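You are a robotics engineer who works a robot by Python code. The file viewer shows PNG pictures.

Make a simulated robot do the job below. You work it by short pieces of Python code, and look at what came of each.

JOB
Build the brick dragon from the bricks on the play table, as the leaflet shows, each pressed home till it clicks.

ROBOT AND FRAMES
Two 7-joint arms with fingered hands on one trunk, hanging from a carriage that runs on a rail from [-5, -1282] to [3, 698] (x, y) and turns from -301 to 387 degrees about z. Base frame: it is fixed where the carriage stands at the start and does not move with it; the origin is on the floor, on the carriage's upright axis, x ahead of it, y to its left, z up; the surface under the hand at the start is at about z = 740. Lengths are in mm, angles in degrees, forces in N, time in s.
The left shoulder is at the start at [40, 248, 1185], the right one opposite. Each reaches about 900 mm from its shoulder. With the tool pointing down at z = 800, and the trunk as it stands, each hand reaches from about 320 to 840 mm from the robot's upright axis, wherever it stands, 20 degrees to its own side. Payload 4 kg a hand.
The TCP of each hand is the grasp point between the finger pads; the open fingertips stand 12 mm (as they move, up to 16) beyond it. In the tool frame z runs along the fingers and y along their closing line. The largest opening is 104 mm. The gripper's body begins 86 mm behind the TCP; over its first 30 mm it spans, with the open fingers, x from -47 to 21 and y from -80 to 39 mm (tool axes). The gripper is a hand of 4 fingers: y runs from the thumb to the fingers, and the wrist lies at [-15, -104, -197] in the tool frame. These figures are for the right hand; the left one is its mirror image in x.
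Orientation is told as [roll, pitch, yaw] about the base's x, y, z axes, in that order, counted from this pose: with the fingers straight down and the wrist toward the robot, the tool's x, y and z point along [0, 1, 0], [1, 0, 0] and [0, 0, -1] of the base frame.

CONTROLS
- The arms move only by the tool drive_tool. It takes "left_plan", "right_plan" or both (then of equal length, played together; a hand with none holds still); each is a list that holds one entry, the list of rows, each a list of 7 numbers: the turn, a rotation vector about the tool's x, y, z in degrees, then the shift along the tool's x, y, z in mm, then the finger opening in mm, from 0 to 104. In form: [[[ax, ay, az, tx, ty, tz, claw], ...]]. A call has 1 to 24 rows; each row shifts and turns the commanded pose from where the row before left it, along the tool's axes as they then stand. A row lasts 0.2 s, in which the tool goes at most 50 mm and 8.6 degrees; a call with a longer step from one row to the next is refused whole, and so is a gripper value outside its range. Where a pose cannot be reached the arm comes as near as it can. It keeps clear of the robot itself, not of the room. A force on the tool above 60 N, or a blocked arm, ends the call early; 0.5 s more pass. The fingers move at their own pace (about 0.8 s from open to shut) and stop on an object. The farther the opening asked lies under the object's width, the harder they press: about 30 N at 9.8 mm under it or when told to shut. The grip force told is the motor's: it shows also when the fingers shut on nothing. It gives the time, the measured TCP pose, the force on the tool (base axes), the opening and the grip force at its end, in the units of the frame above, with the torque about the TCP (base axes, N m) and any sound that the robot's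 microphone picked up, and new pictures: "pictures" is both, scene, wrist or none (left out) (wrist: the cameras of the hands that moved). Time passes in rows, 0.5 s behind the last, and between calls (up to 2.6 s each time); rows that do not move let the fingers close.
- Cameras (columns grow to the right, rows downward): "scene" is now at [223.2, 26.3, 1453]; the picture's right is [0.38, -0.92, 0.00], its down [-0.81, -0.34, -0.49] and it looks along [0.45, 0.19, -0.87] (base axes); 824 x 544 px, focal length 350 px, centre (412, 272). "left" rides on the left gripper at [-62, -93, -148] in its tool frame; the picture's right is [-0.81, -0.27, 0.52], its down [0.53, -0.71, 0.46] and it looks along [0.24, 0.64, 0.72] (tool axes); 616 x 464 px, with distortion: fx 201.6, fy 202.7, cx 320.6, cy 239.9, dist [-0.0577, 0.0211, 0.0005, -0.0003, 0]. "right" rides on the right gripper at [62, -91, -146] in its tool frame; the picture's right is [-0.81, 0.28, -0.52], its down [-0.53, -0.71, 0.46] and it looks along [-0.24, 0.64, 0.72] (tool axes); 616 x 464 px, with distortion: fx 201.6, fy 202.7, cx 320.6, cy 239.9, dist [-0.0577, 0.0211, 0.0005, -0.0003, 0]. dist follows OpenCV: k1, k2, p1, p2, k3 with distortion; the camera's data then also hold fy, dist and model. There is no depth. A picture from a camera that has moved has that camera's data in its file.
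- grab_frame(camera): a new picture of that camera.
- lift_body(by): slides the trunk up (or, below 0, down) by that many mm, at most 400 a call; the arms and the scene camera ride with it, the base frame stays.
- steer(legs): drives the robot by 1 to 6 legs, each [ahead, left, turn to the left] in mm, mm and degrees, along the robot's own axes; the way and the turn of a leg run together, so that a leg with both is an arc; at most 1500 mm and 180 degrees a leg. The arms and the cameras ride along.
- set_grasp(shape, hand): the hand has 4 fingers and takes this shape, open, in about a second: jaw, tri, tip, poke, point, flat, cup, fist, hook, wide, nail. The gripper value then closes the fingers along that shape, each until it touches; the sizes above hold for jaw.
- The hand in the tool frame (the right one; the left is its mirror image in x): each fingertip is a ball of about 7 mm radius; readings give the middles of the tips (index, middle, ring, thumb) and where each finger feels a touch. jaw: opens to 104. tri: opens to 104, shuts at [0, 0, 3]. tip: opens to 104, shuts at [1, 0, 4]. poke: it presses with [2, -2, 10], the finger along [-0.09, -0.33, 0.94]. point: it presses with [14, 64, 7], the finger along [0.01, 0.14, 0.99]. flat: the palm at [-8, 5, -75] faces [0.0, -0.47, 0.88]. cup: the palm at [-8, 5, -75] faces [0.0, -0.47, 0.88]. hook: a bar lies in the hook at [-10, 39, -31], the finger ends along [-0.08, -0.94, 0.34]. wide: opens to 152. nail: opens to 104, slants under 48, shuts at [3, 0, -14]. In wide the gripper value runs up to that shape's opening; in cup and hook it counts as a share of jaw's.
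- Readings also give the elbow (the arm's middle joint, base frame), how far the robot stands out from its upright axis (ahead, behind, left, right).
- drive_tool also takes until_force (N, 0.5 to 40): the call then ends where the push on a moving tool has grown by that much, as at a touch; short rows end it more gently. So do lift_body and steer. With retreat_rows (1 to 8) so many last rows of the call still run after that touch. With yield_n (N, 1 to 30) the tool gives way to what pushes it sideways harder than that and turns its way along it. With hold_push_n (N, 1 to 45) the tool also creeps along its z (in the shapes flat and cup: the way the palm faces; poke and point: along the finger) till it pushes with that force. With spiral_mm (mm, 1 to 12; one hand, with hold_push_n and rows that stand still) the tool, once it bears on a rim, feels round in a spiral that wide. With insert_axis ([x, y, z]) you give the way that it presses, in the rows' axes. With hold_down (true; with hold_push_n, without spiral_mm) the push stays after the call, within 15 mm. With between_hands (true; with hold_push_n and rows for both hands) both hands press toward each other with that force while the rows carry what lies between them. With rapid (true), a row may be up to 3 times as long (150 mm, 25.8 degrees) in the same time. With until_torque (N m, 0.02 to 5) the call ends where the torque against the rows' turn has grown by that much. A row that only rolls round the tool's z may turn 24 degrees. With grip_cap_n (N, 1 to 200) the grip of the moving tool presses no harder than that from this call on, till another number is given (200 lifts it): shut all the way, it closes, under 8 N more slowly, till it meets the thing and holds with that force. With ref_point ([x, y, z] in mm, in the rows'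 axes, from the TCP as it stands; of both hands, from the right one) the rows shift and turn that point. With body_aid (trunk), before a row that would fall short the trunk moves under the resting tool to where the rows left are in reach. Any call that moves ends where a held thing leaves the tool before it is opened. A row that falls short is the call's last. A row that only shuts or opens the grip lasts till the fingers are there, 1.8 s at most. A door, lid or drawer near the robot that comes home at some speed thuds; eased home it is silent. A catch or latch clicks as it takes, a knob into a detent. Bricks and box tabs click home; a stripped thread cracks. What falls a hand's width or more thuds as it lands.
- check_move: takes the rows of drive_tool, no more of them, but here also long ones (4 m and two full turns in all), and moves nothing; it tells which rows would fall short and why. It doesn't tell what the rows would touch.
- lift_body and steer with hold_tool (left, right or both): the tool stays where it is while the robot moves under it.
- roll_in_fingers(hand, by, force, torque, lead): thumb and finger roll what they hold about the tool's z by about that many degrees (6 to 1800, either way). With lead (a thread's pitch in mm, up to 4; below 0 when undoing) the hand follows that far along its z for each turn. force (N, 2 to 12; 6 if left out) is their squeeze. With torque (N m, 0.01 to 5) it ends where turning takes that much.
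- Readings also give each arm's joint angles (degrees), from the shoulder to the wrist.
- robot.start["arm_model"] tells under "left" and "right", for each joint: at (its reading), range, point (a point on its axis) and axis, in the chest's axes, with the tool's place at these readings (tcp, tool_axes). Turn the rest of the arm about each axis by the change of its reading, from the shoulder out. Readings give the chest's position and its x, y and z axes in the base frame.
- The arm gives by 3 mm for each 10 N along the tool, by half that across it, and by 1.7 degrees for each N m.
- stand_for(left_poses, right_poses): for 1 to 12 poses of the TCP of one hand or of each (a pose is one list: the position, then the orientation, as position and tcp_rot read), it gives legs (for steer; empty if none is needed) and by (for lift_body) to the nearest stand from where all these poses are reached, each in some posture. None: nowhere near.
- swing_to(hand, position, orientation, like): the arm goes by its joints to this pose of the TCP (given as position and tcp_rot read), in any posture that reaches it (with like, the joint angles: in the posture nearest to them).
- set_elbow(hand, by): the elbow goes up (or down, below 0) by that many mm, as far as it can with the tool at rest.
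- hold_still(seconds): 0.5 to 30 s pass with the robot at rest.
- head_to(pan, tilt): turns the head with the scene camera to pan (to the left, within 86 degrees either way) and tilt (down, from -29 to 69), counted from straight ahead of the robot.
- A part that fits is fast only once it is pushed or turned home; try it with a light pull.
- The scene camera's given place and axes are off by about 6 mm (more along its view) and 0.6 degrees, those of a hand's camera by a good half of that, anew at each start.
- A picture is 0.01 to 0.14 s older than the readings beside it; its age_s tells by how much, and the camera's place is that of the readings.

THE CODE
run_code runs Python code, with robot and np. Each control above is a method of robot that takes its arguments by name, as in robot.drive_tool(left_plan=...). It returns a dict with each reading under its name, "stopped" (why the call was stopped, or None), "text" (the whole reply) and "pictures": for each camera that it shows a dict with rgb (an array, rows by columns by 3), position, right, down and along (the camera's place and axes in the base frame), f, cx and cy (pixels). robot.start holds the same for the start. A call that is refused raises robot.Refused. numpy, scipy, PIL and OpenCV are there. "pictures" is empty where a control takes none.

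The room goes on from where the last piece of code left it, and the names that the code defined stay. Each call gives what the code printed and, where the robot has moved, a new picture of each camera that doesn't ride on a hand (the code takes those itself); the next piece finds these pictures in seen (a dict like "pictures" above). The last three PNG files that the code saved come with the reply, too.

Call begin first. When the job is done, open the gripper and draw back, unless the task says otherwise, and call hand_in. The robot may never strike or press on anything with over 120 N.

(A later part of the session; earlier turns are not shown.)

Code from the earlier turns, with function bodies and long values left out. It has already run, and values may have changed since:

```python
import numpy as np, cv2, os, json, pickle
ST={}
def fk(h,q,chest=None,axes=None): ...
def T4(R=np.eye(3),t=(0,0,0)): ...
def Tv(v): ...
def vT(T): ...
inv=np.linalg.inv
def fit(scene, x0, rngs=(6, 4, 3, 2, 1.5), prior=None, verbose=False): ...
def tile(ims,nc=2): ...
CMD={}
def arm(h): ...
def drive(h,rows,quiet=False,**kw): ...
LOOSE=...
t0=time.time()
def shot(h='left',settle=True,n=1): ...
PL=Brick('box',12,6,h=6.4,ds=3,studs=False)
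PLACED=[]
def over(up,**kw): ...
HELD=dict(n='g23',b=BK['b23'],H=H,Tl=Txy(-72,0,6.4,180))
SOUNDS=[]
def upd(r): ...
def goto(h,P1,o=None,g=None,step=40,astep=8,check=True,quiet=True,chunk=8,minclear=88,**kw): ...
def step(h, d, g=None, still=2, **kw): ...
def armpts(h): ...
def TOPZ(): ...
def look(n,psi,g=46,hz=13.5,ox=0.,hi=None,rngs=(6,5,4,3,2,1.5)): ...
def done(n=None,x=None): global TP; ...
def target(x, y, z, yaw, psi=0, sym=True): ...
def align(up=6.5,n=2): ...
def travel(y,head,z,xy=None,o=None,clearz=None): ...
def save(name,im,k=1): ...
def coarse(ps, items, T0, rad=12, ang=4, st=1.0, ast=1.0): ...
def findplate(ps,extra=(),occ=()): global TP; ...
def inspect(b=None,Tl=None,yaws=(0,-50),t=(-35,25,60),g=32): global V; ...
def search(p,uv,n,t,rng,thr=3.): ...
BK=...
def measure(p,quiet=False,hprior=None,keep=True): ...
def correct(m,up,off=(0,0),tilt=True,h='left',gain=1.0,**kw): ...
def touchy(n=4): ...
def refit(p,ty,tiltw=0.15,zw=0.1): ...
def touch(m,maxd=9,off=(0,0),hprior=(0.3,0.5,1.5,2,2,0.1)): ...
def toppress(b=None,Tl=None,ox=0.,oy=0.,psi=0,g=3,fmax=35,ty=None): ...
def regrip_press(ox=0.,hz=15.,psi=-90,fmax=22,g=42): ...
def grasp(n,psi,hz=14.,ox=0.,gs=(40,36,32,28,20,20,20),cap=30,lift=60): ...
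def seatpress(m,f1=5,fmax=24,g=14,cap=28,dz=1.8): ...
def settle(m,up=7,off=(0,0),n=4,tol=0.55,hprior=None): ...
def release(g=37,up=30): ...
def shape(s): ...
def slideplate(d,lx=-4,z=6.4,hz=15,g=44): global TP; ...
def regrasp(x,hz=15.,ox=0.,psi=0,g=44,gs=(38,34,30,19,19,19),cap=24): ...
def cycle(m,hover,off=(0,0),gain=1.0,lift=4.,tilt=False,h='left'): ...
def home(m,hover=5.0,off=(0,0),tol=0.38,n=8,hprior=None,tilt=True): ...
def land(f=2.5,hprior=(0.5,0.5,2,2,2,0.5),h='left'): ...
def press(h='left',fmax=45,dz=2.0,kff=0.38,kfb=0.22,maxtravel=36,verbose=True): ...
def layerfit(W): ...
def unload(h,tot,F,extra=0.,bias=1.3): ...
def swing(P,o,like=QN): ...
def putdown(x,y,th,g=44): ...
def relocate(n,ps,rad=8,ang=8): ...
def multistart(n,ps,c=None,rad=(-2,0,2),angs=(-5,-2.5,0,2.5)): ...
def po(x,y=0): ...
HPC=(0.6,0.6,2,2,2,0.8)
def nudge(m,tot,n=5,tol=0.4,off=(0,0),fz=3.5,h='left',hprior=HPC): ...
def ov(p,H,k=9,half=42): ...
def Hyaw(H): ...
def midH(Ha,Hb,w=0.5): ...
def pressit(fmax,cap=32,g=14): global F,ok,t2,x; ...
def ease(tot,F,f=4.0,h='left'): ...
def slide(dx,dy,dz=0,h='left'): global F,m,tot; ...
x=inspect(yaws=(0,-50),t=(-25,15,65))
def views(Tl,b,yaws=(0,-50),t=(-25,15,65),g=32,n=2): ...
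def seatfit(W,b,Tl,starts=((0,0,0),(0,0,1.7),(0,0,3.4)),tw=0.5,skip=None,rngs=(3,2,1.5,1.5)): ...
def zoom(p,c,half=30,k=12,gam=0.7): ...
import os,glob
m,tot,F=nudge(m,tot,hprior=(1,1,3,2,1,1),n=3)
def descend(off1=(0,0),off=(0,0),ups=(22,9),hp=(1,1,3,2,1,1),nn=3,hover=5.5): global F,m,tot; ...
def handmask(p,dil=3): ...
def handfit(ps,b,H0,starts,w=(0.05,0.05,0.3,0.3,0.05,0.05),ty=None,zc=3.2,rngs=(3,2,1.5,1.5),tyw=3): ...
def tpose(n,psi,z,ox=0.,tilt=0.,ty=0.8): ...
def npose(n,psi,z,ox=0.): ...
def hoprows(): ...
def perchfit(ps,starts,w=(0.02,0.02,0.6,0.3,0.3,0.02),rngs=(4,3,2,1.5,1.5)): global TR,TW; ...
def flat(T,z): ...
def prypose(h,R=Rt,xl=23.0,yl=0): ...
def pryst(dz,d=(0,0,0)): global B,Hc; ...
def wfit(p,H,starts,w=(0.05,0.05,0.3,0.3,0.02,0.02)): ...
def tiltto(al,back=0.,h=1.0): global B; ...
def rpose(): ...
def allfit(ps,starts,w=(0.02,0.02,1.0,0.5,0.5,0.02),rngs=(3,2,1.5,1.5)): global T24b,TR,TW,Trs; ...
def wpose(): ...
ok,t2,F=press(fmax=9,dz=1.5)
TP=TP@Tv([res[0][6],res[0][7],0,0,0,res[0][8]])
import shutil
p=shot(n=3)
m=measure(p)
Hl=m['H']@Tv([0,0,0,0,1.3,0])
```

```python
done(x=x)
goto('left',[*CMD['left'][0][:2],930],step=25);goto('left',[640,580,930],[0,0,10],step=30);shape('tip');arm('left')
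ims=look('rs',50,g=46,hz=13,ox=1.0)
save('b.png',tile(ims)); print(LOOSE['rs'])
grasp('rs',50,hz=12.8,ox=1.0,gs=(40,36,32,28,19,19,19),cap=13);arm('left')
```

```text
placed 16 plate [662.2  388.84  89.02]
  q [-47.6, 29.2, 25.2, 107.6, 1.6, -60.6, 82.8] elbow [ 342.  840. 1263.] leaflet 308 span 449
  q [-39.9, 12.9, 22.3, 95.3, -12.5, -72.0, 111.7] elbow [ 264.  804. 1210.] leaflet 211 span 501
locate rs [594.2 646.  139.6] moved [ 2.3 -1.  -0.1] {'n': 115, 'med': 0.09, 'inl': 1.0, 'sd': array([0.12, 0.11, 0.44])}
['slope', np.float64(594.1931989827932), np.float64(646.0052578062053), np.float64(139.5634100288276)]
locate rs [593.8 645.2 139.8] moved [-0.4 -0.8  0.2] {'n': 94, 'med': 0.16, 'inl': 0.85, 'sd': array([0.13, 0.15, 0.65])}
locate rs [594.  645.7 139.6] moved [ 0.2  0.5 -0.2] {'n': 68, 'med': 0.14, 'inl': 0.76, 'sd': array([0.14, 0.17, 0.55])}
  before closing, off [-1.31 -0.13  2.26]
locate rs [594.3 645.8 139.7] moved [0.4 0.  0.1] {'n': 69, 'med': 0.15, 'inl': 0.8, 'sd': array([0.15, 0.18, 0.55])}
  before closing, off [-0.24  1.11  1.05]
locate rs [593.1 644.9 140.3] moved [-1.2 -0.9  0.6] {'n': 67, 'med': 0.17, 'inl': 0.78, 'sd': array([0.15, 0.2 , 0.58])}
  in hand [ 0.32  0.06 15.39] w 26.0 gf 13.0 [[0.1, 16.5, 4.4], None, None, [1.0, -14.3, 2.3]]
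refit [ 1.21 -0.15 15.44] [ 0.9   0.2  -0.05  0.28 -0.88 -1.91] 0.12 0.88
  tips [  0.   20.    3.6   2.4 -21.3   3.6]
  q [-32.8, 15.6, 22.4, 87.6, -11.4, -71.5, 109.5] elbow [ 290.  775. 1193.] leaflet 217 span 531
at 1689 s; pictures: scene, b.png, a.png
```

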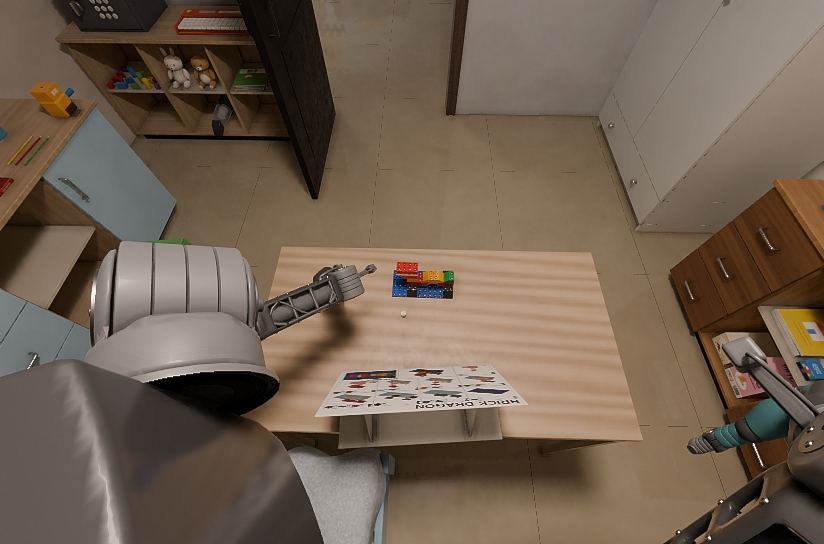

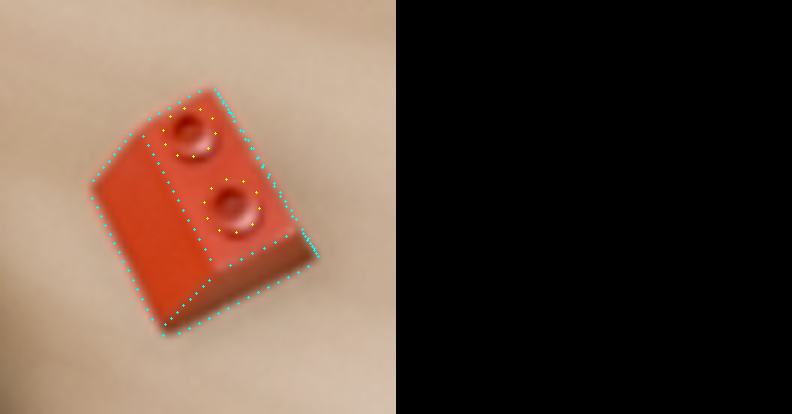

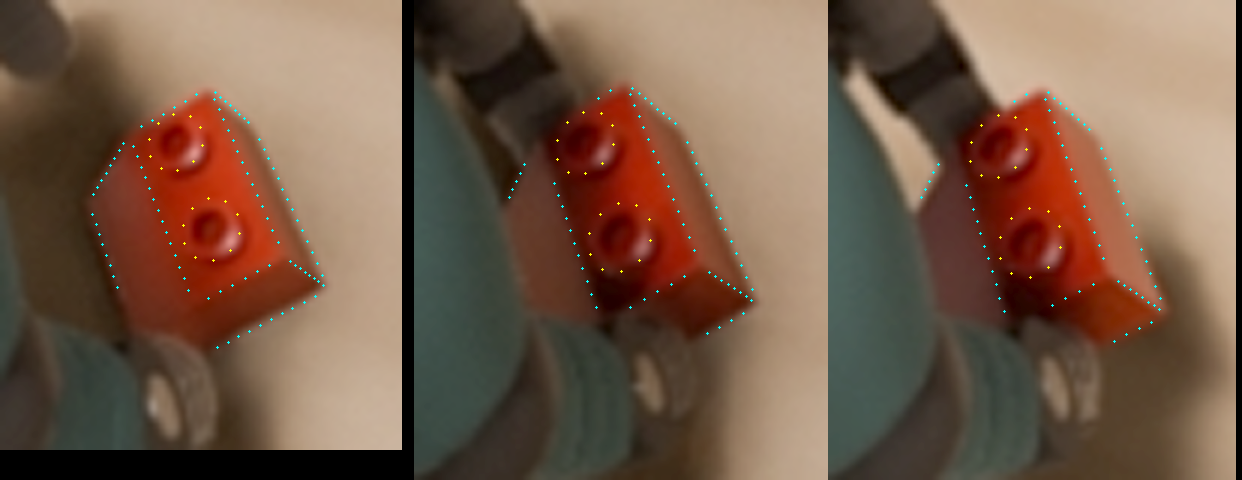

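```python
goto('left',[*CMD['left'][0][:2],925],step=25)
goto('left',[650,530,925],[0,0,0],step=25);arm('left')
p=shot(n=2);ty=touchy(3);print(ty,ST['left_touch'],ST['left_fingertips'],ST['left_gripper_width'])
HELD['H']=handfit([p],HELD['b'],HELD['H'],[(0,0,0,0,0,0),(1,0,0,0,0,-2)],w=(0.05,0.05,0.8,0.8,0.3,0.05),ty=ty-0.1,zc=12,rngs=(2.5,1.5,1.5));print(np.round(HELD['H'],3))
target(64,0,108.8,0,psi=0,sym=False)
over(40); arm('left')
p=shot(n=3)
findplate([p],occ=[(HELD['b'],p['T']@HELD['H'])])
m=measure(p)
save('a.png',m['im'])
print(np.round(m['H'],3),touchy(3),ST['left_touch'],ST['left_fingertips'])
```

```text
q [-43.4, 35.6, 19.9, 104.8, 3.4, -58.0, 79.0] elbow [ 378.  822. 1262.] leaflet 316 span 462
-0.43333333333333296 [[0.6, 15.7, 3.9], None, None, [0.6, -16.4, 3.8]] [[0.0, 20.0, 3.6], [8.3, -2.8, -57.9], [25.2, -5.2, -65.1], [1.2, -20.3, 2.7]] 26.5
[-0.36  0.37  0.28  0.19 -0.88  1.3 ] 0.17 0.82 61 [0.21 0.26 0.45 0.66 0.79 0.55]
[-0.35  0.37  0.28  0.19 -0.98  1.36] 0.18 0.82 61 [0.21 0.26 0.45 0.66 0.77 0.56]
[[ 1.    0.   -0.03  0.86]
 [ 0.   -1.    0.01 -0.53]
 [-0.03 -0.01 -1.   15.16]
 [ 0.    0.    0.    1.  ]]
hand at seat [-1.6  -0.34 -0.94]
  q [-27.3, 35.7, 10.4, 95.6, 0.4, -59.7, 79.0] elbow [ 396.  762. 1224.] leaflet 297 span 500
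plate moved [-0.48  0.09 -0.14] now [662.11 388.36  88.88] 0.33 0.71
in hand change [ 0.01 -0.15 -0.06  0.1   0.6  -0.39] 66 0.12 0.85
plate [-0.11  0.28 -0.08  0.34  0.15  0.07] 1345 0.25 0.73 [0.09 0.07 0.22 0.06 0.07 0.04]
brick from its seat (own axes) [-1.4   0.51 41.18  0.05  0.28 -0.39] tips x [0.  1.2]
[[ 1.    0.01 -0.02  0.87]
 [ 0.01 -1.    0.01 -0.38]
 [-0.02 -0.01 -1.   15.22]
 [ 0.    0.    0.    1.  ]] 0.13333333333333344 [[-0.5, 15.9, 4.1], None, None, [1.8, -15.8, 2.8]] [[0.0, 20.0, 3.6], [8.3, -2.8, -57.9], [25.2, -5.2, -65.1], [1.2, -20.3, 2.7]]
at 1697 s; pictures: scene, a.png
```

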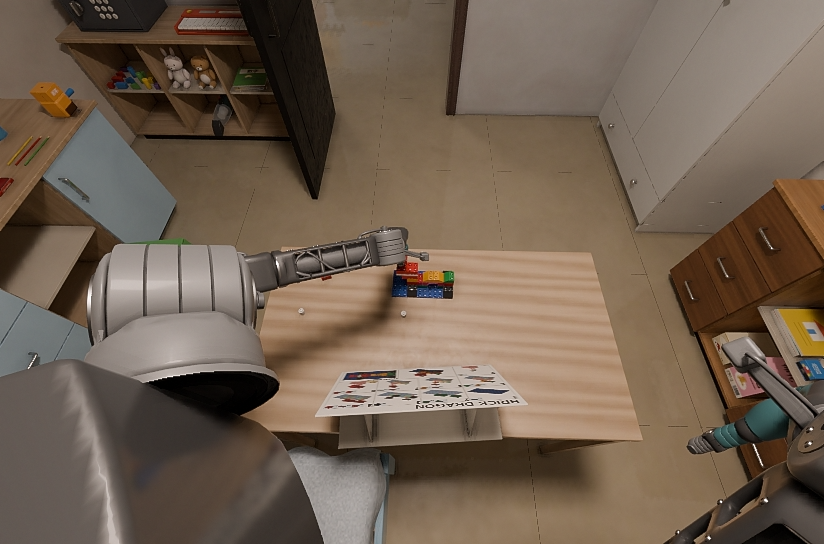

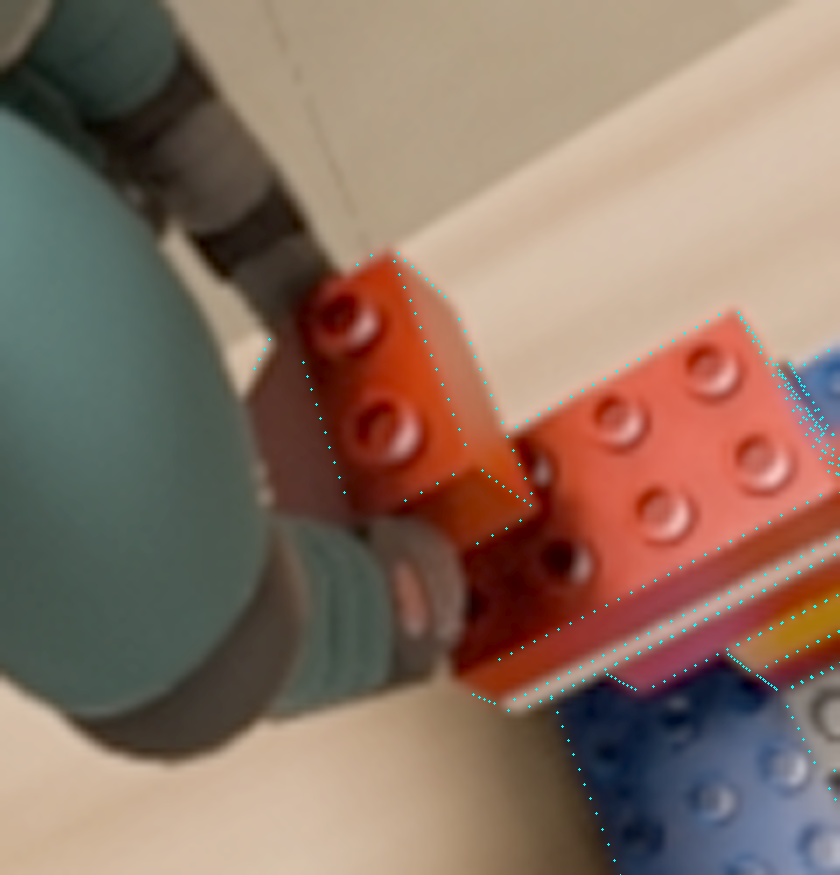

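```python
HELD['H']=midH(HELD['H'],m['H'],0.7)
descend(hp=(1,1,3,2,1,1))
```

```text
brick from its seat (own axes) [-1.4   0.56 41.2   0.03  0.1  -0.28] tips x [0.  1.2]
brick from its seat (own axes) [-0.43  0.28 21.69  0.01  0.14 -0.27] tips x [0.  1.2]
brick from its seat (own axes) [ 0.66 -0.62  9.53 -0.49  0.14  0.22] tips x [0.  1.2]
brick from its seat (own axes) [ 0.7  -0.2   6.21  0.01  0.08  0.25] tips x [0.  1.2]
brick from its seat (own axes) [ 0.79 -0.52  5.88  0.01  0.16  0.23] tips x [0.  1.2]
brick from its seat (own axes) [-2.14 -0.67  4.67 -0.02  0.17  0.21] tips x [0.  1.2]
brick from its seat (own axes) [ 0.24 -0.95  6.74  0.01  0.11  0.23] tips x [0.  1.2]
brick from its seat (own axes) [0.17 0.23 5.74 0.03 0.16 0.22] tips x [ 0.  -0.1]
  landed after -4.0 [-1.3  0.8  4.5]
in hand change [-0.07 -0.1   0.   -0.   -0.06 -0.02] 63 0.21 0.84
plate [ 0.59  0.1  -0.65  0.31  0.06  0.11] 1280 0.26 0.75 [0.08 0.08 0.19 0.06 0.07 0.05]
brick from its seat (own axes) [-0.02 -0.01  3.56 -0.    0.08  0.17] tips x [0.  0.9]
[-1.33  0.2   4.6 ]
at 1713 s; pictures: scene, b.png
```

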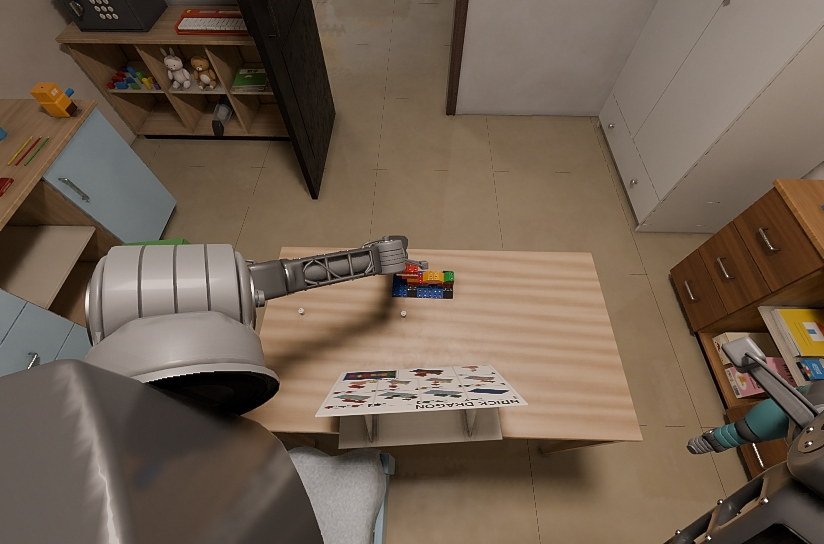

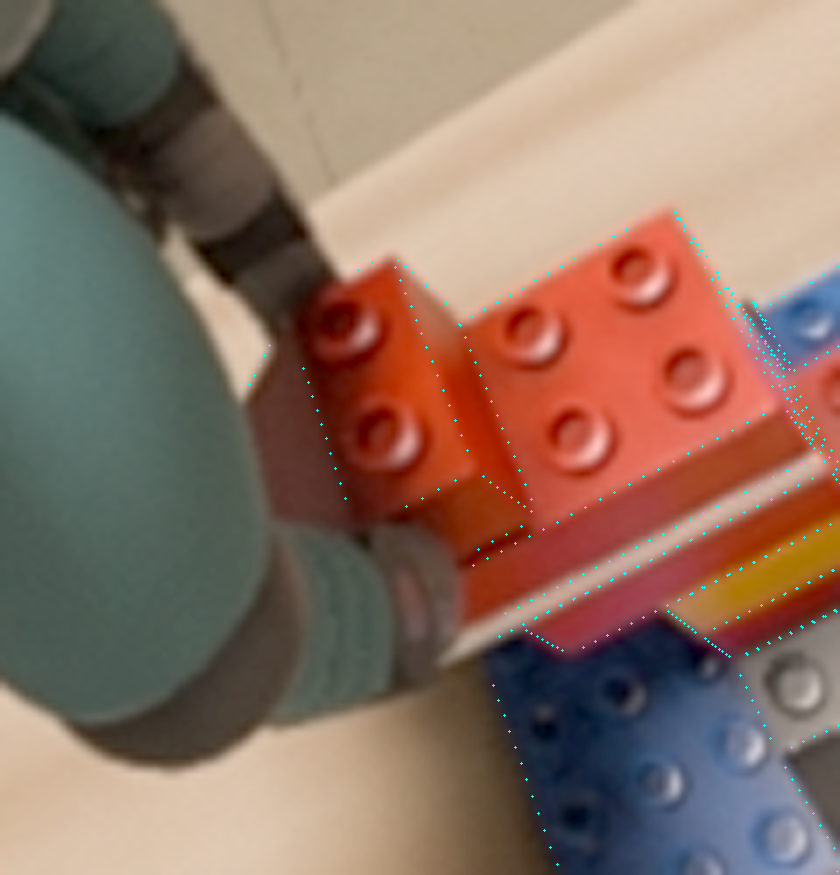

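```python
HEAD={'r23b','wp','r24'}
print([n for n,b,T in PLACED])
def headtilt(p,Tp,occ):
    piv=T4(t=[48,0,64.])
    def sc(x):
        T=Tp@Tv(x[:6]);Hh=piv@Tv([0,0,0,0,x[6],0])@inv(piv)
        A=[(PL,T)]+[(b,T@(Hh if n in HEAD else np.eye(4))@Tl) for n,b,Tl in PLACED]
        return [(p,bb,TT,[a for j,a in enumerate(A) if j!=k]+occ) for k,(bb,TT) in enumerate(A)]
    x,info=fit(sc,np.zeros(7),rngs=(2.5,1.5,1.5),prior=lambda x:x[:6]*[0.05,0.05,1.2,4,4,0.05])
    return x[6],Tp@Tv([x[0],x[1],0,0,0,x[5]]),info
def leanpress(fmax=16,lean=0.22,dz=1.3,h='left',tmax=1.0,n=14):
    global tot,F,TPx
    n0=len(SOUNDS);S=fk(h,ST[h+'_joint angles'])[2][1];u=(S-CMD[h][0])*[1,1,0];u/=np.linalg.norm(u);ex=TP[:3,0];z0=ST[h+'_position'][2]
    for i in range(n):
        z=min(dz,max(0.7,(fmax-F[2]+1)*0.5));Ft=lean*(F[2]+z*1.5)*ex
        d=np.array([0,0,-z])+0.36*z*u+np.clip(0.24*(F-Ft)*[1,1,0],-0.9,0.9)
        F,r=step(h,d);tot=tot+d;p=shot();t,TPx,info=headtilt(p,TPx,[(HELD['b'],p['T']@HELD['H'])])
        print('  F',F.round(1),'sunk %.1f'%(z0-r[h+'_position'][2]),'head tilt %.2f'%(t-t0),'plate',vT(inv(TP)@TPx)[[0,1,5]])
        if any('click' in s[1] for s in SOUNDS[n0:]) or F[2]>=fmax or r['stopped'] or t-t0>tmax: break
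    print(SOUNDS[n0:]);return any('click' in s[1] for s in SOUNDS[n0:])
drive('left',[[0,0,0,0,0,0,14]]*2,grip_cap_n=26,quiet=True)
p=shot(n=2);t0,TPx,info=headtilt(p,flat(m['Tp'],TP[2,3]),[(HELD['b'],p['T']@HELD['H'])]);print(t0,info)
ok=leanpress(fmax=16)
mm=measure(shot(),hprior=HPC);save('a.png',mm['im'])
```

```text
['g23', 'g24', 'kc', 'kd', 'ka', 'kb', 'r23a', 'arch', 'r22a', 'gs', 'ya', 'yb', 'y22', 'r23b', 'wp', 'r24']
0.002109963280784837 {'n': 1282, 'med': 0.26, 'inl': 0.75, 'sd': array([0.09, 0.08, 0.19, 0.06, 0.09, 0.05, 0.27])}
  F [-1.   0.8  6.5] sunk -0.3 head tilt 0.56 plate [ 0.66 -0.01  0.17]
  F [-1.7  1.7  8.6] sunk 0.1 head tilt 0.14 plate [0.64 0.02 0.15]
  F [-1.   2.3  9.5] sunk 0.4 head tilt 0.78 plate [-0.05  0.11  0.17]
  F [-0.3  1.8 10.8] sunk 0.8 head tilt -0.11 plate [0.32 0.37 0.09]
  F [0.3 1.8 9.7] sunk 3.7 head tilt 0.44 plate [-0.41  0.24  0.07]
  F [ 1.5  2.2 11.4] sunk 1.8 head tilt 0.07 plate [ 0.41 -0.35  0.15]
  ** SOUND 1722.4 heard: click
  F [ 1.1  3.1 12.3] sunk 2.3 head tilt 0.06 plate [ 0.39 -0.29  0.09]
[(1722.4, 'heard: click')]
in hand change [ 0.53 -0.87  0.11  0.03  0.06 -0.19] 59 0.18 0.8
plate [ 0.43 -0.32  0.91  0.3   0.07  0.11] 1285 0.28 0.74 [0.08 0.08 0.18 0.06 0.07 0.05]
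brick from its seat (own axes) [ 0.72 -0.03 -0.29 -0.36  0.28  0.07] tips x [0.  0.8]
at 1723 s; pictures: scene, a.png
```

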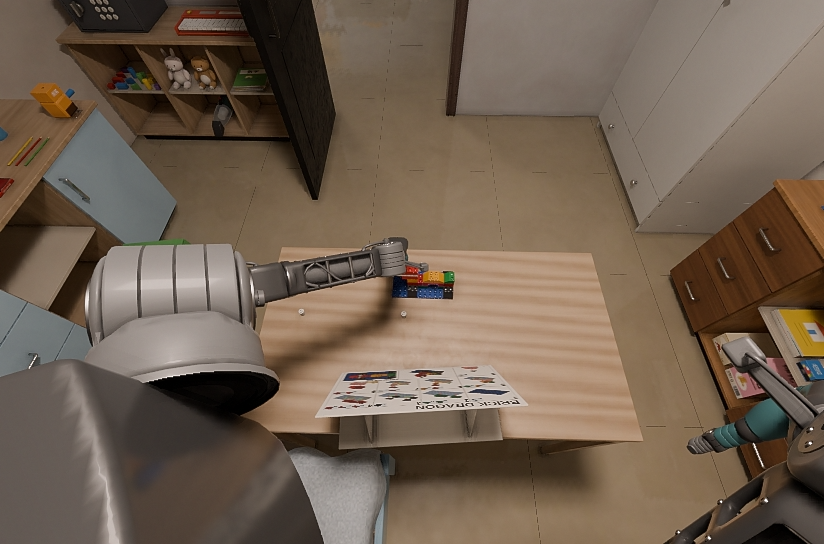

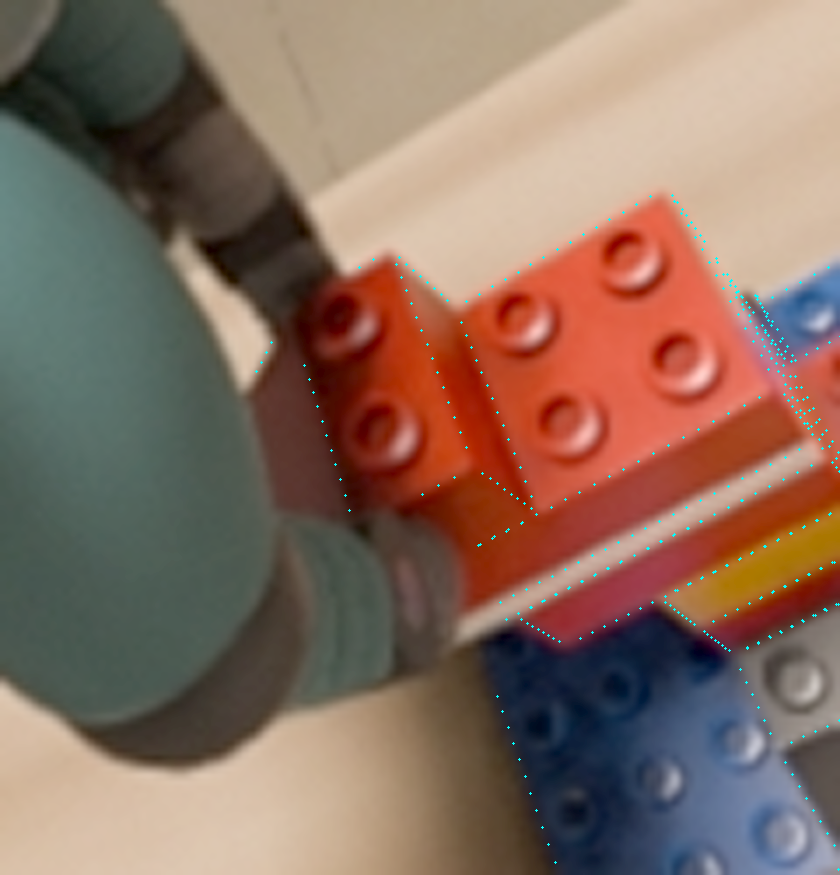

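```python
unload('left',tot,F); release(); x=inspect(yaws=(0,-50),t=(-25,15,65))
shutil.copy('a.png','c.png')
done(x=x)
goto('left',[*CMD['left'][0][:2],945],step=25);goto('left',[670,600,945],[0,0,10],step=30);shape('tri');arm('left')
ims=look('r22b',20,g=44,hz=15)
save('b.png',tile(ims));print(LOOSE['r22b'])
os.remove('a.png')
```

```text
unload 7(0,2) 3(1,0) 1(0,-1) moved [-0.6  0.  -1.3]
  open: F [-0.2, 0.7, 0.0] None
  !! off by [ 0.24 -3.25  4.9 ] [ 0.5 -0.   0. ]
plate moved [0.57 0.15 0.16] now [661.97 388.93  89.04] 0.38 0.66
seat [ 0.15  0.13 -0.23  0.41  0.07 -0.21] sd [0.18 0.34 0.47 0.74 0.67 0.45] plate [0.85 0.26 0.13] 0.2 0.8
placed 17 plate [661.72 389.79  89.18]
  q [-50.6, 31.8, 29.3, 106.6, 6.2, -58.8, 81.5] elbow [ 354.  848. 1279.] leaflet 335 span 454
  !! off by [ 1.81 -3.48 -4.3 ] [-0.3  0.2 -0.1]
  q [-38.8, 17.0, 37.5, 78.8, -1.1, -39.0, 71.1] elbow [ 294.  806. 1217.] leaflet 281 span 562
locate r22b [688.5 703.3 109.2] moved [-1.5 -1.7 -0.8] {'n': 108, 'med': 0.16, 'inl': 0.9, 'sd': array([0.12, 0.14, 0.54])}
['b22', np.float64(688.4510796725797), np.float64(703.3065180735181), np.float64(109.23298330705131)]
at 1740 s; pictures: scene, c.png, b.png
```

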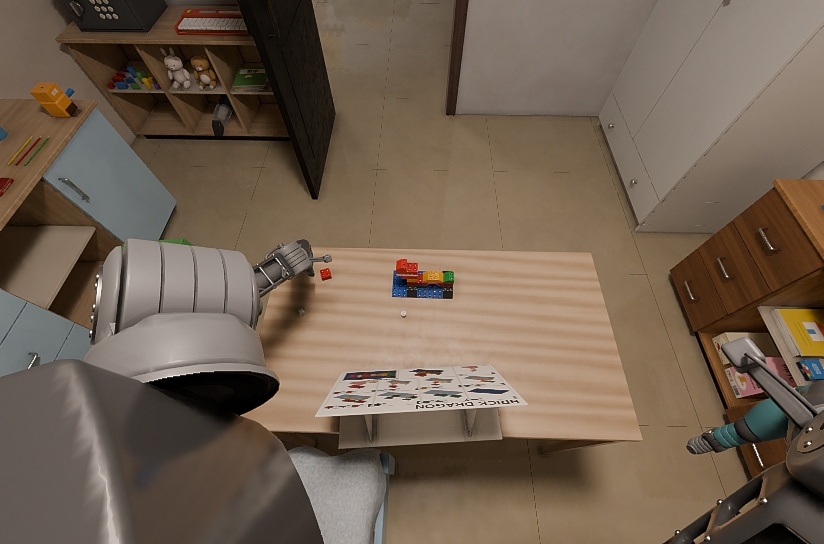

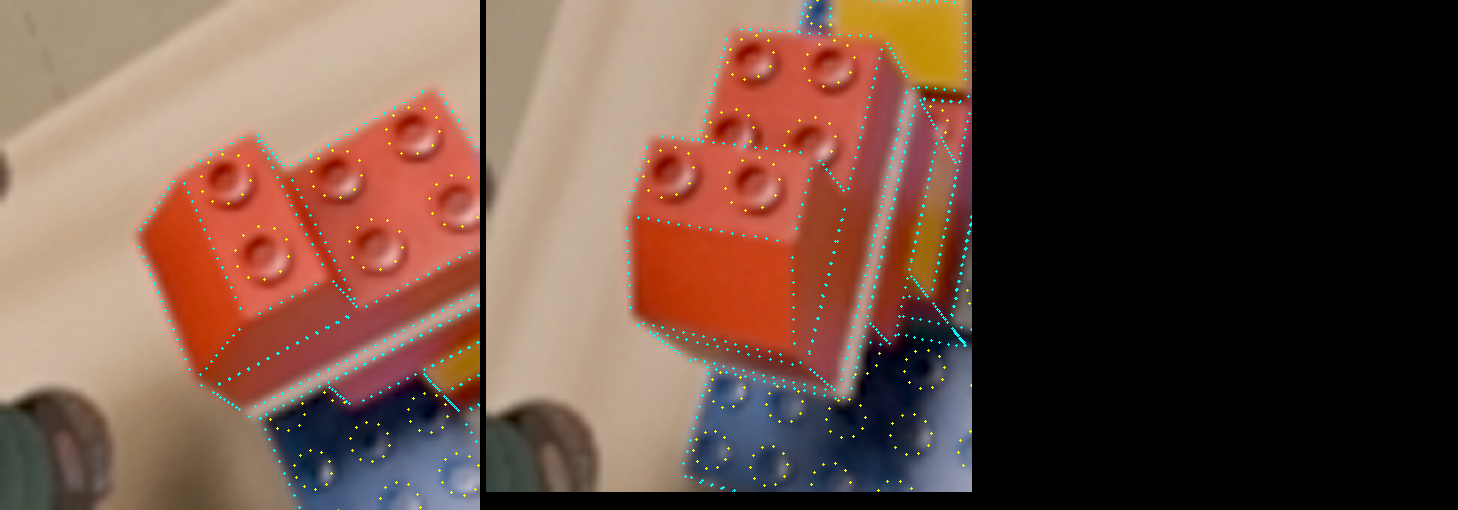

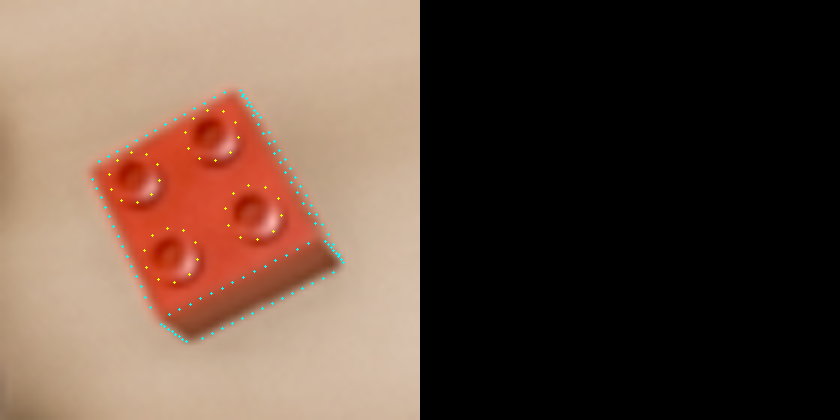

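```python
grasp('r22b',20,hz=15.5,ox=-1,gs=(40,36,32,28,19,19,19),cap=22)
shutil.copy('a.png','b.png')
goto('left',[*CMD['left'][0][:2],935],step=25)
goto('left',[650,530,935],[0,0,0],step=25);arm('left')
p=shot(n=3);ty=touchy(3);print(ty,ST['left_touch'],np.round(HELD['H'],3))
H=HELD['H'].copy();H[:3,:3]=np.diag([1,-1,-1.])
HELD['H']=handfit([p],HELD['b'],H,[(0,0,0,0,0,0)],w=(0.05,0.05,1.0,1.5,1.5,0.3),ty=ty-0.1,zc=15,rngs=(2,1.5,1.5));print(np.round(HELD['H'],3))
target(32,0,108.8,0,psi=0)
over(45); arm('left')
p=shot(n=3)
findplate([p],occ=[(HELD['b'],p['T']@HELD['H'])])
m=measure(p)
save('a.png',m['im'])
print(np.round(m['H'],3),ST['left_touch'])
```

```text
locate r22b [688.  703.1 110.1] moved [-0.4 -0.2  0.8] {'n': 77, 'med': 0.15, 'inl': 0.88, 'sd': array([0.14, 0.14, 0.62])}
locate r22b [688.9 703.9 109.5] moved [ 0.8  0.8 -0.6] {'n': 54, 'med': 0.12, 'inl': 0.89, 'sd': array([0.19, 0.14, 0.62])}
  before closing, off [ 1.03 -0.22 -2.38]
locate r22b [688.5 704.  109.6] moved [-0.4  0.1  0.1] {'n': 50, 'med': 0.16, 'inl': 0.94, 'sd': array([0.21, 0.14, 0.64])}
  before closing, off [ 0.18  0.56 -0.82]
locate r22b [688.  704.2 108.9] moved [-0.5  0.2 -0.7] {'n': 43, 'med': 0.21, 'inl': 0.74, 'sd': array([0.28, 0.19, 0.72])}
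  in hand [ 1.74  0.76 19.99] w 26.6 gf 22.1 [[-8.2, 16.7, 3.4], [8.8, 16.7, 3.1], None, [0.4, -15.2, 2.5]]
refit [ 2.15  1.04 20.33] [ 0.41 -0.27 -0.34  0.2  -1.12 -0.19] 0.11 0.8
  tips [ -8.8  21.4   3.3   0.4 -18.9   1.6]
  q [-37.8, 22.3, 27.9, 107.1, 1.0, -59.6, 63.2] elbow [ 321.  803. 1220.] leaflet 281 span 452
0.9999999999999994 [[-8.0, 17.1, 4.0], [8.7, 16.5, 2.9], None, [-0.1, -15.3, 1.9]] [[ 1.    0.02 -0.02  2.15]
 [ 0.02 -1.   -0.    1.04]
 [-0.02  0.   -1.   20.33]
 [ 0.    0.    0.    1.  ]]
[-0.27  0.2  -0.31  0.03 -0.16  0.19] 0.14 0.78 45 [0.19 0.23 0.51 0.44 0.44 0.58]
[[ 1.   -0.   -0.    1.87]
 [-0.   -1.    0.    0.84]
 [-0.   -0.   -1.   20.64]
 [ 0.    0.    0.    1.  ]]
hand at seat [-0.16 -0.03 -1.02]
  q [-18.3, 23.4, 16.3, 95.1, -6.5, -64.5, 65.3] elbow [ 354.  714. 1181.] leaflet 244 span 502
plate moved [-0.35 -0.04 -0.13] now [661.75 389.44  89.05] 0.31 0.71
in hand change [ 0.33 -0.09  0.    0.04  0.12 -0.73] 46 0.09 0.96
plate [0.09 0.37 0.24 0.31 0.   0.14] 1310 0.28 0.72 [0.08 0.08 0.23 0.06 0.08 0.05]
brick from its seat (own axes) [-1.89  0.45 47.   -0.25  0.12 -0.54] tips x [-8.   0.4]
[[ 1.    0.01 -0.    2.2 ]
 [ 0.01 -1.    0.    0.92]
 [-0.   -0.   -1.   20.64]
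 [ 0.    0.    0.    1.  ]] [[-8.3, 17.0, 3.8], [9.4, 16.9, 2.6], None, [-0.3, -14.9, 1.5]]
at 1758 s; pictures: scene, b.png, a.png
```

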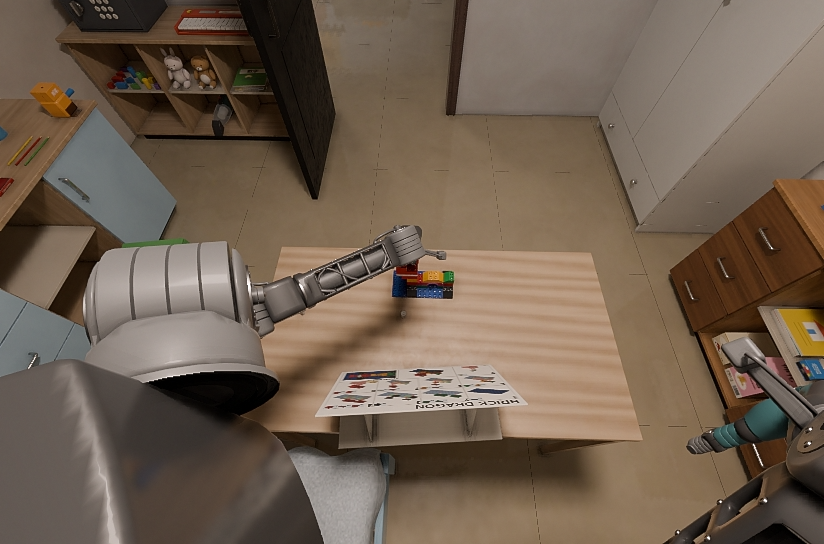

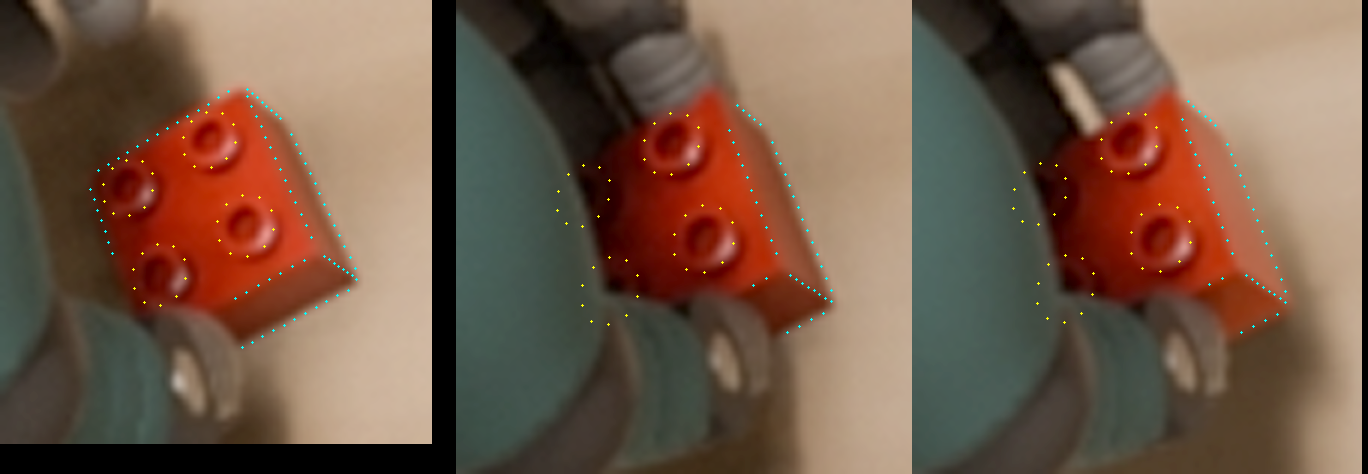

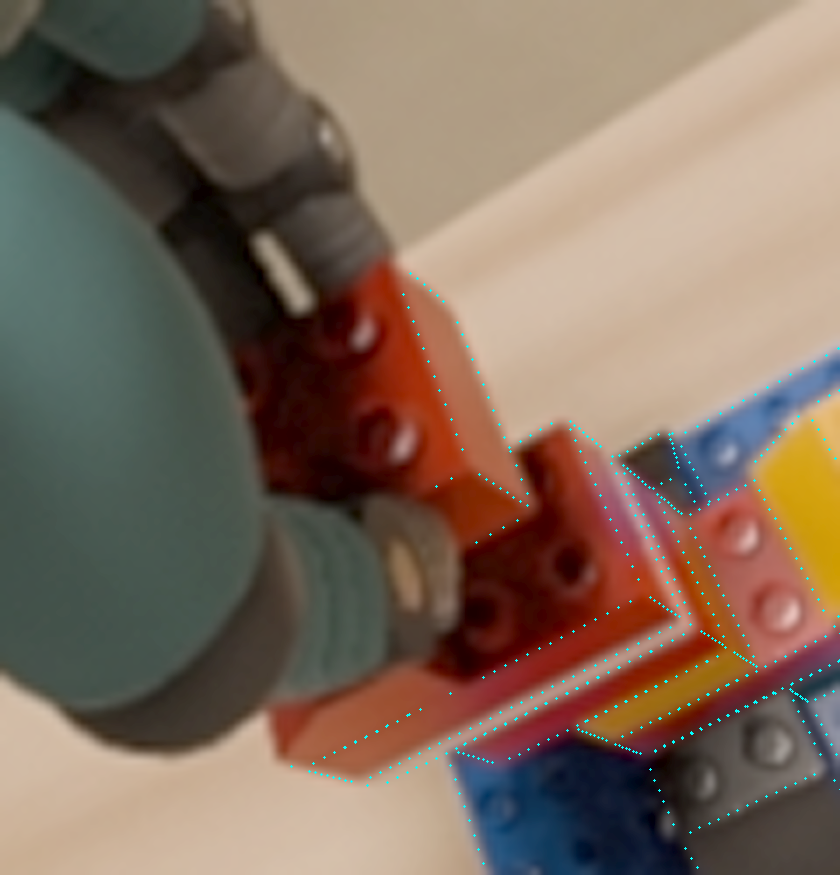

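```python
HELD['H']=midH(HELD['H'],m['H'],0.5)
descend(off1=po(-2.5,0),off=po(-0.3,0),ups=(28,10),hp=(2,2,3,3,3,2))
```

```text
brick from its seat (own axes) [-2.    0.5  47.01 -0.27  0.08 -0.19] tips x [-8.   0.4]
brick from its seat (own axes) [-1.51  1.42 27.   -0.22  0.01 -0.18] tips x [-8.   0.4]
brick from its seat (own axes) [-0.96 -0.71 10.38  0.22 -0.03 -0.15] tips x [-8.   0.4]
brick from its seat (own axes) [-1.7  -0.75  5.55  0.26 -0.09 -0.12] tips x [-8.7  0.4]
brick from its seat (own axes) [ 0.64  0.24  6.5   0.25 -0.09 -0.09] tips x [-7.9 -0.8]
brick from its seat (own axes) [-0.58 -0.51  5.1   0.24 -0.05 -0.15] tips x [-7.9 -0.8]
brick from its seat (own axes) [-0.84 -0.27  5.32  0.26 -0.07 -0.1 ] tips x [-7.9 -0.8]
brick from its seat (own axes) [-0.52 -0.45  6.07  0.26 -0.   -0.12] tips x [-7.9 -0.8]
brick from its seat (own axes) [-0.55  0.42  5.43  0.25 -0.04 -0.12] tips x [-7.9 -0.8]
  landed after -4.0 [-1.2  0.7  4.4]
in hand change [ 0.62  0.06  0.06 -0.01  0.   -0.11] 44 0.19 0.89
plate [ 0.45  0.3  -0.17  0.21  0.08 -0.28] 1159 0.25 0.75 [0.07 0.08 0.19 0.07 0.07 0.05]
brick from its seat (own axes) [ 0.47 -0.37  2.49  0.22 -0.01  0.16] tips x [-7.9 -0.8]
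brick from its seat (own axes) [ 0.48 -0.35  2.51  0.22 -0.01  0.19] tips x [-7.9 -0.8]
    F [-1.7  0.6  3.8] plate [ 0.43  0.22 -0.29]
brick from its seat (own axes) [ 0.42 -0.28  2.43  0.16 -0.07  0.19] tips x [-7.9 -0.8]
    F [-0.5  1.5  3.6] plate [ 0.47 -0.29 -0.25]
brick from its seat (own axes) [ 0.3  -0.05  2.75  0.2  -0.1   0.18] tips x [-7.9 -0.4]
    F [0.6 0.9 2.3] plate [-1.28  1.   -0.2 ]
[0.61 0.87 2.31]
at 1779 s; pictures: scene, b.png
```

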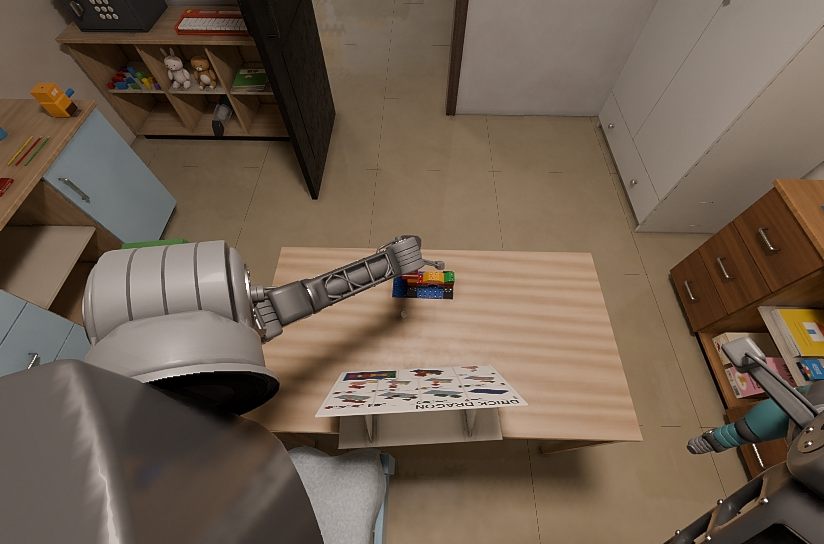

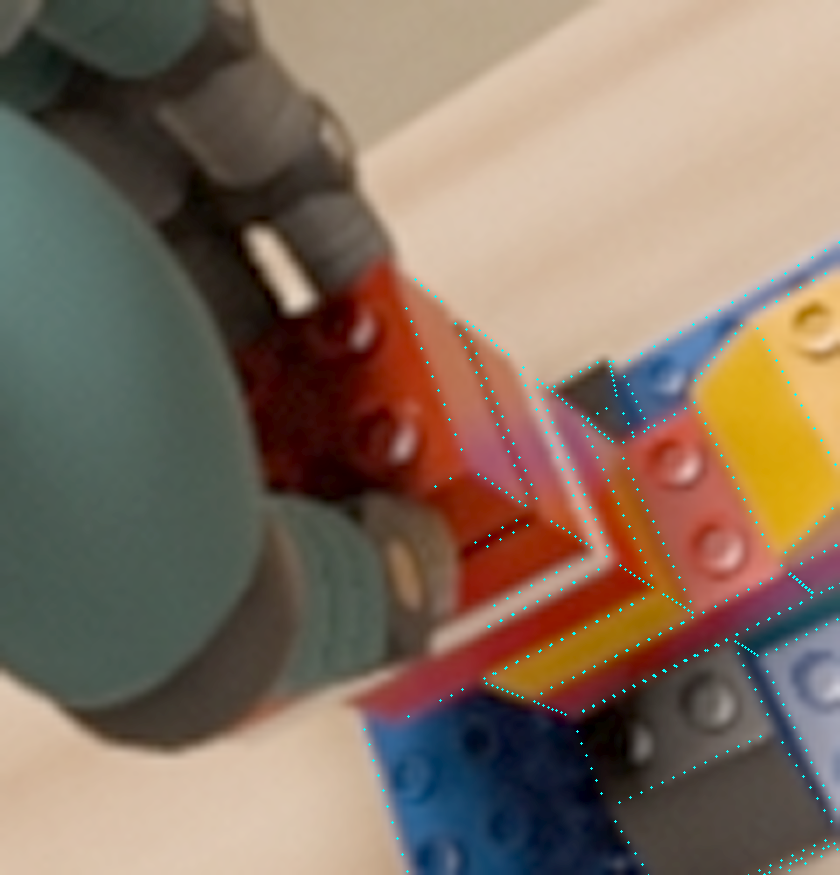

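```python
F,r=step('left',np.array([-0.3,0.2,-1.2]));tot=tot+[-0.3,0.2,-1.2];print(F)
pressit(24,cap=30)
```

```text
[-0.36  0.88  6.2 ]
  ** SOUND 1782.9 heard: click
  press 9/-1.7(-1,1) 10/-3.6(-1,0) 12/-4.6(-2,1) 13/-5.1(-1,1)
  CLICK cmd [-3.6  1.9 -8. ] P [661.3, 419.0, 867.0] M [-0.03, -0.03, 0.03] touch [[-7.9, 17.0, 4.2], [8.6, 17.7, 3.1], None, [-0.5, -13.7, 2.1]]
  unload 8(0,1) 5(-0,0) 1(0,-1) moved [-0.2  1.9  1.4]
  open: F [0.1, 0.9, 0.8] None
plate moved [-0.29  0.65 -0.36] now [661.09 389.17  88.69] 0.39 0.69
seat [ 0.34 -0.63 -1.7  -0.09 -2.73  1.41] sd [0.3  0.37 0.48 0.76 0.97 0.52] plate [0.08 0.19 0.05] 0.24 0.77
at 1792 s; pictures: scene, a.png
```

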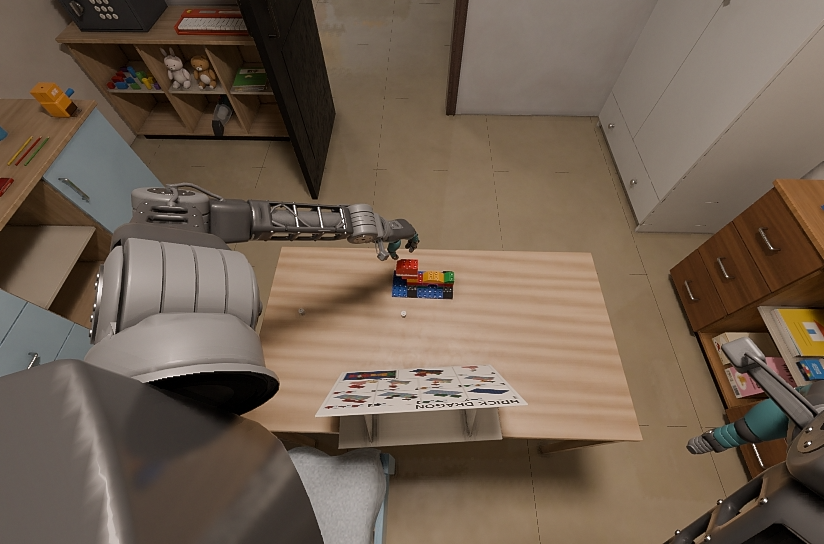

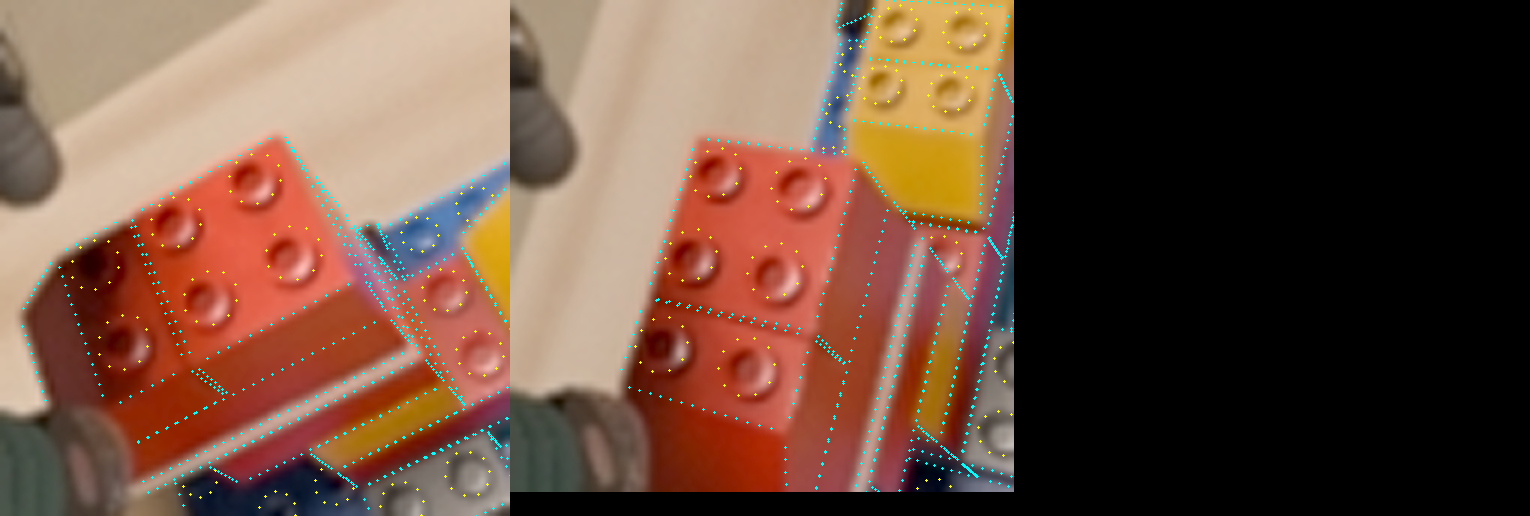

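```python
done(x=x)
b=BK['round'];print({k:(v.shape if hasattr(v,'shape') else v) for k,v in b.__dict__.items() if not isinstance(v,(list,dict))})
goto('left',[*CMD['left'][0][:2],960],step=25)
travel(430,-70,1500,xy=(600,560),o=[0,0,35],clearz=950);shape('tip');arm('left')
LOOSE['w1'][3]=125
goto('left',[550,470,900],[0,0,35])
ims=look('w1',35,g=34,hz=15)
save('b.png',tile(ims));print(LOOSE['w1'])
```

```text
placed 18 plate [660.9  389.25  88.75]
{'kind': 'round', 'n': 1, 'm': 1, 'h': 19.2, 'a': 7.9, 'b': 7.9, 'P': (56, 3), 'D': (56, 3)}
stand [4.9, 424.5, -69.5] 1500.5 leaflet 232
  q [-33.8, 13.1, 27.0, 115.5, -12.1, -87.1, 88.4] elbow [ 277.  645. 1225.] leaflet 233 span 413
  q [-36.3, 11.4, 14.0, 91.8, -21.1, -65.2, 109.0] elbow [ 258.  651. 1228.] leaflet 169 span 515
locate w1 [552.4 444.8 125.9] moved [-0.6 -1.   0.9] {'n': 63, 'med': 0.11, 'inl': 0.86, 'sd': array([0.16, 0.17, 3.54])}
['round', np.float64(552.4193393074312), np.float64(444.82884043161346), np.float64(125.88185895925507)]
at 1803 s; pictures: scene, b.png
```

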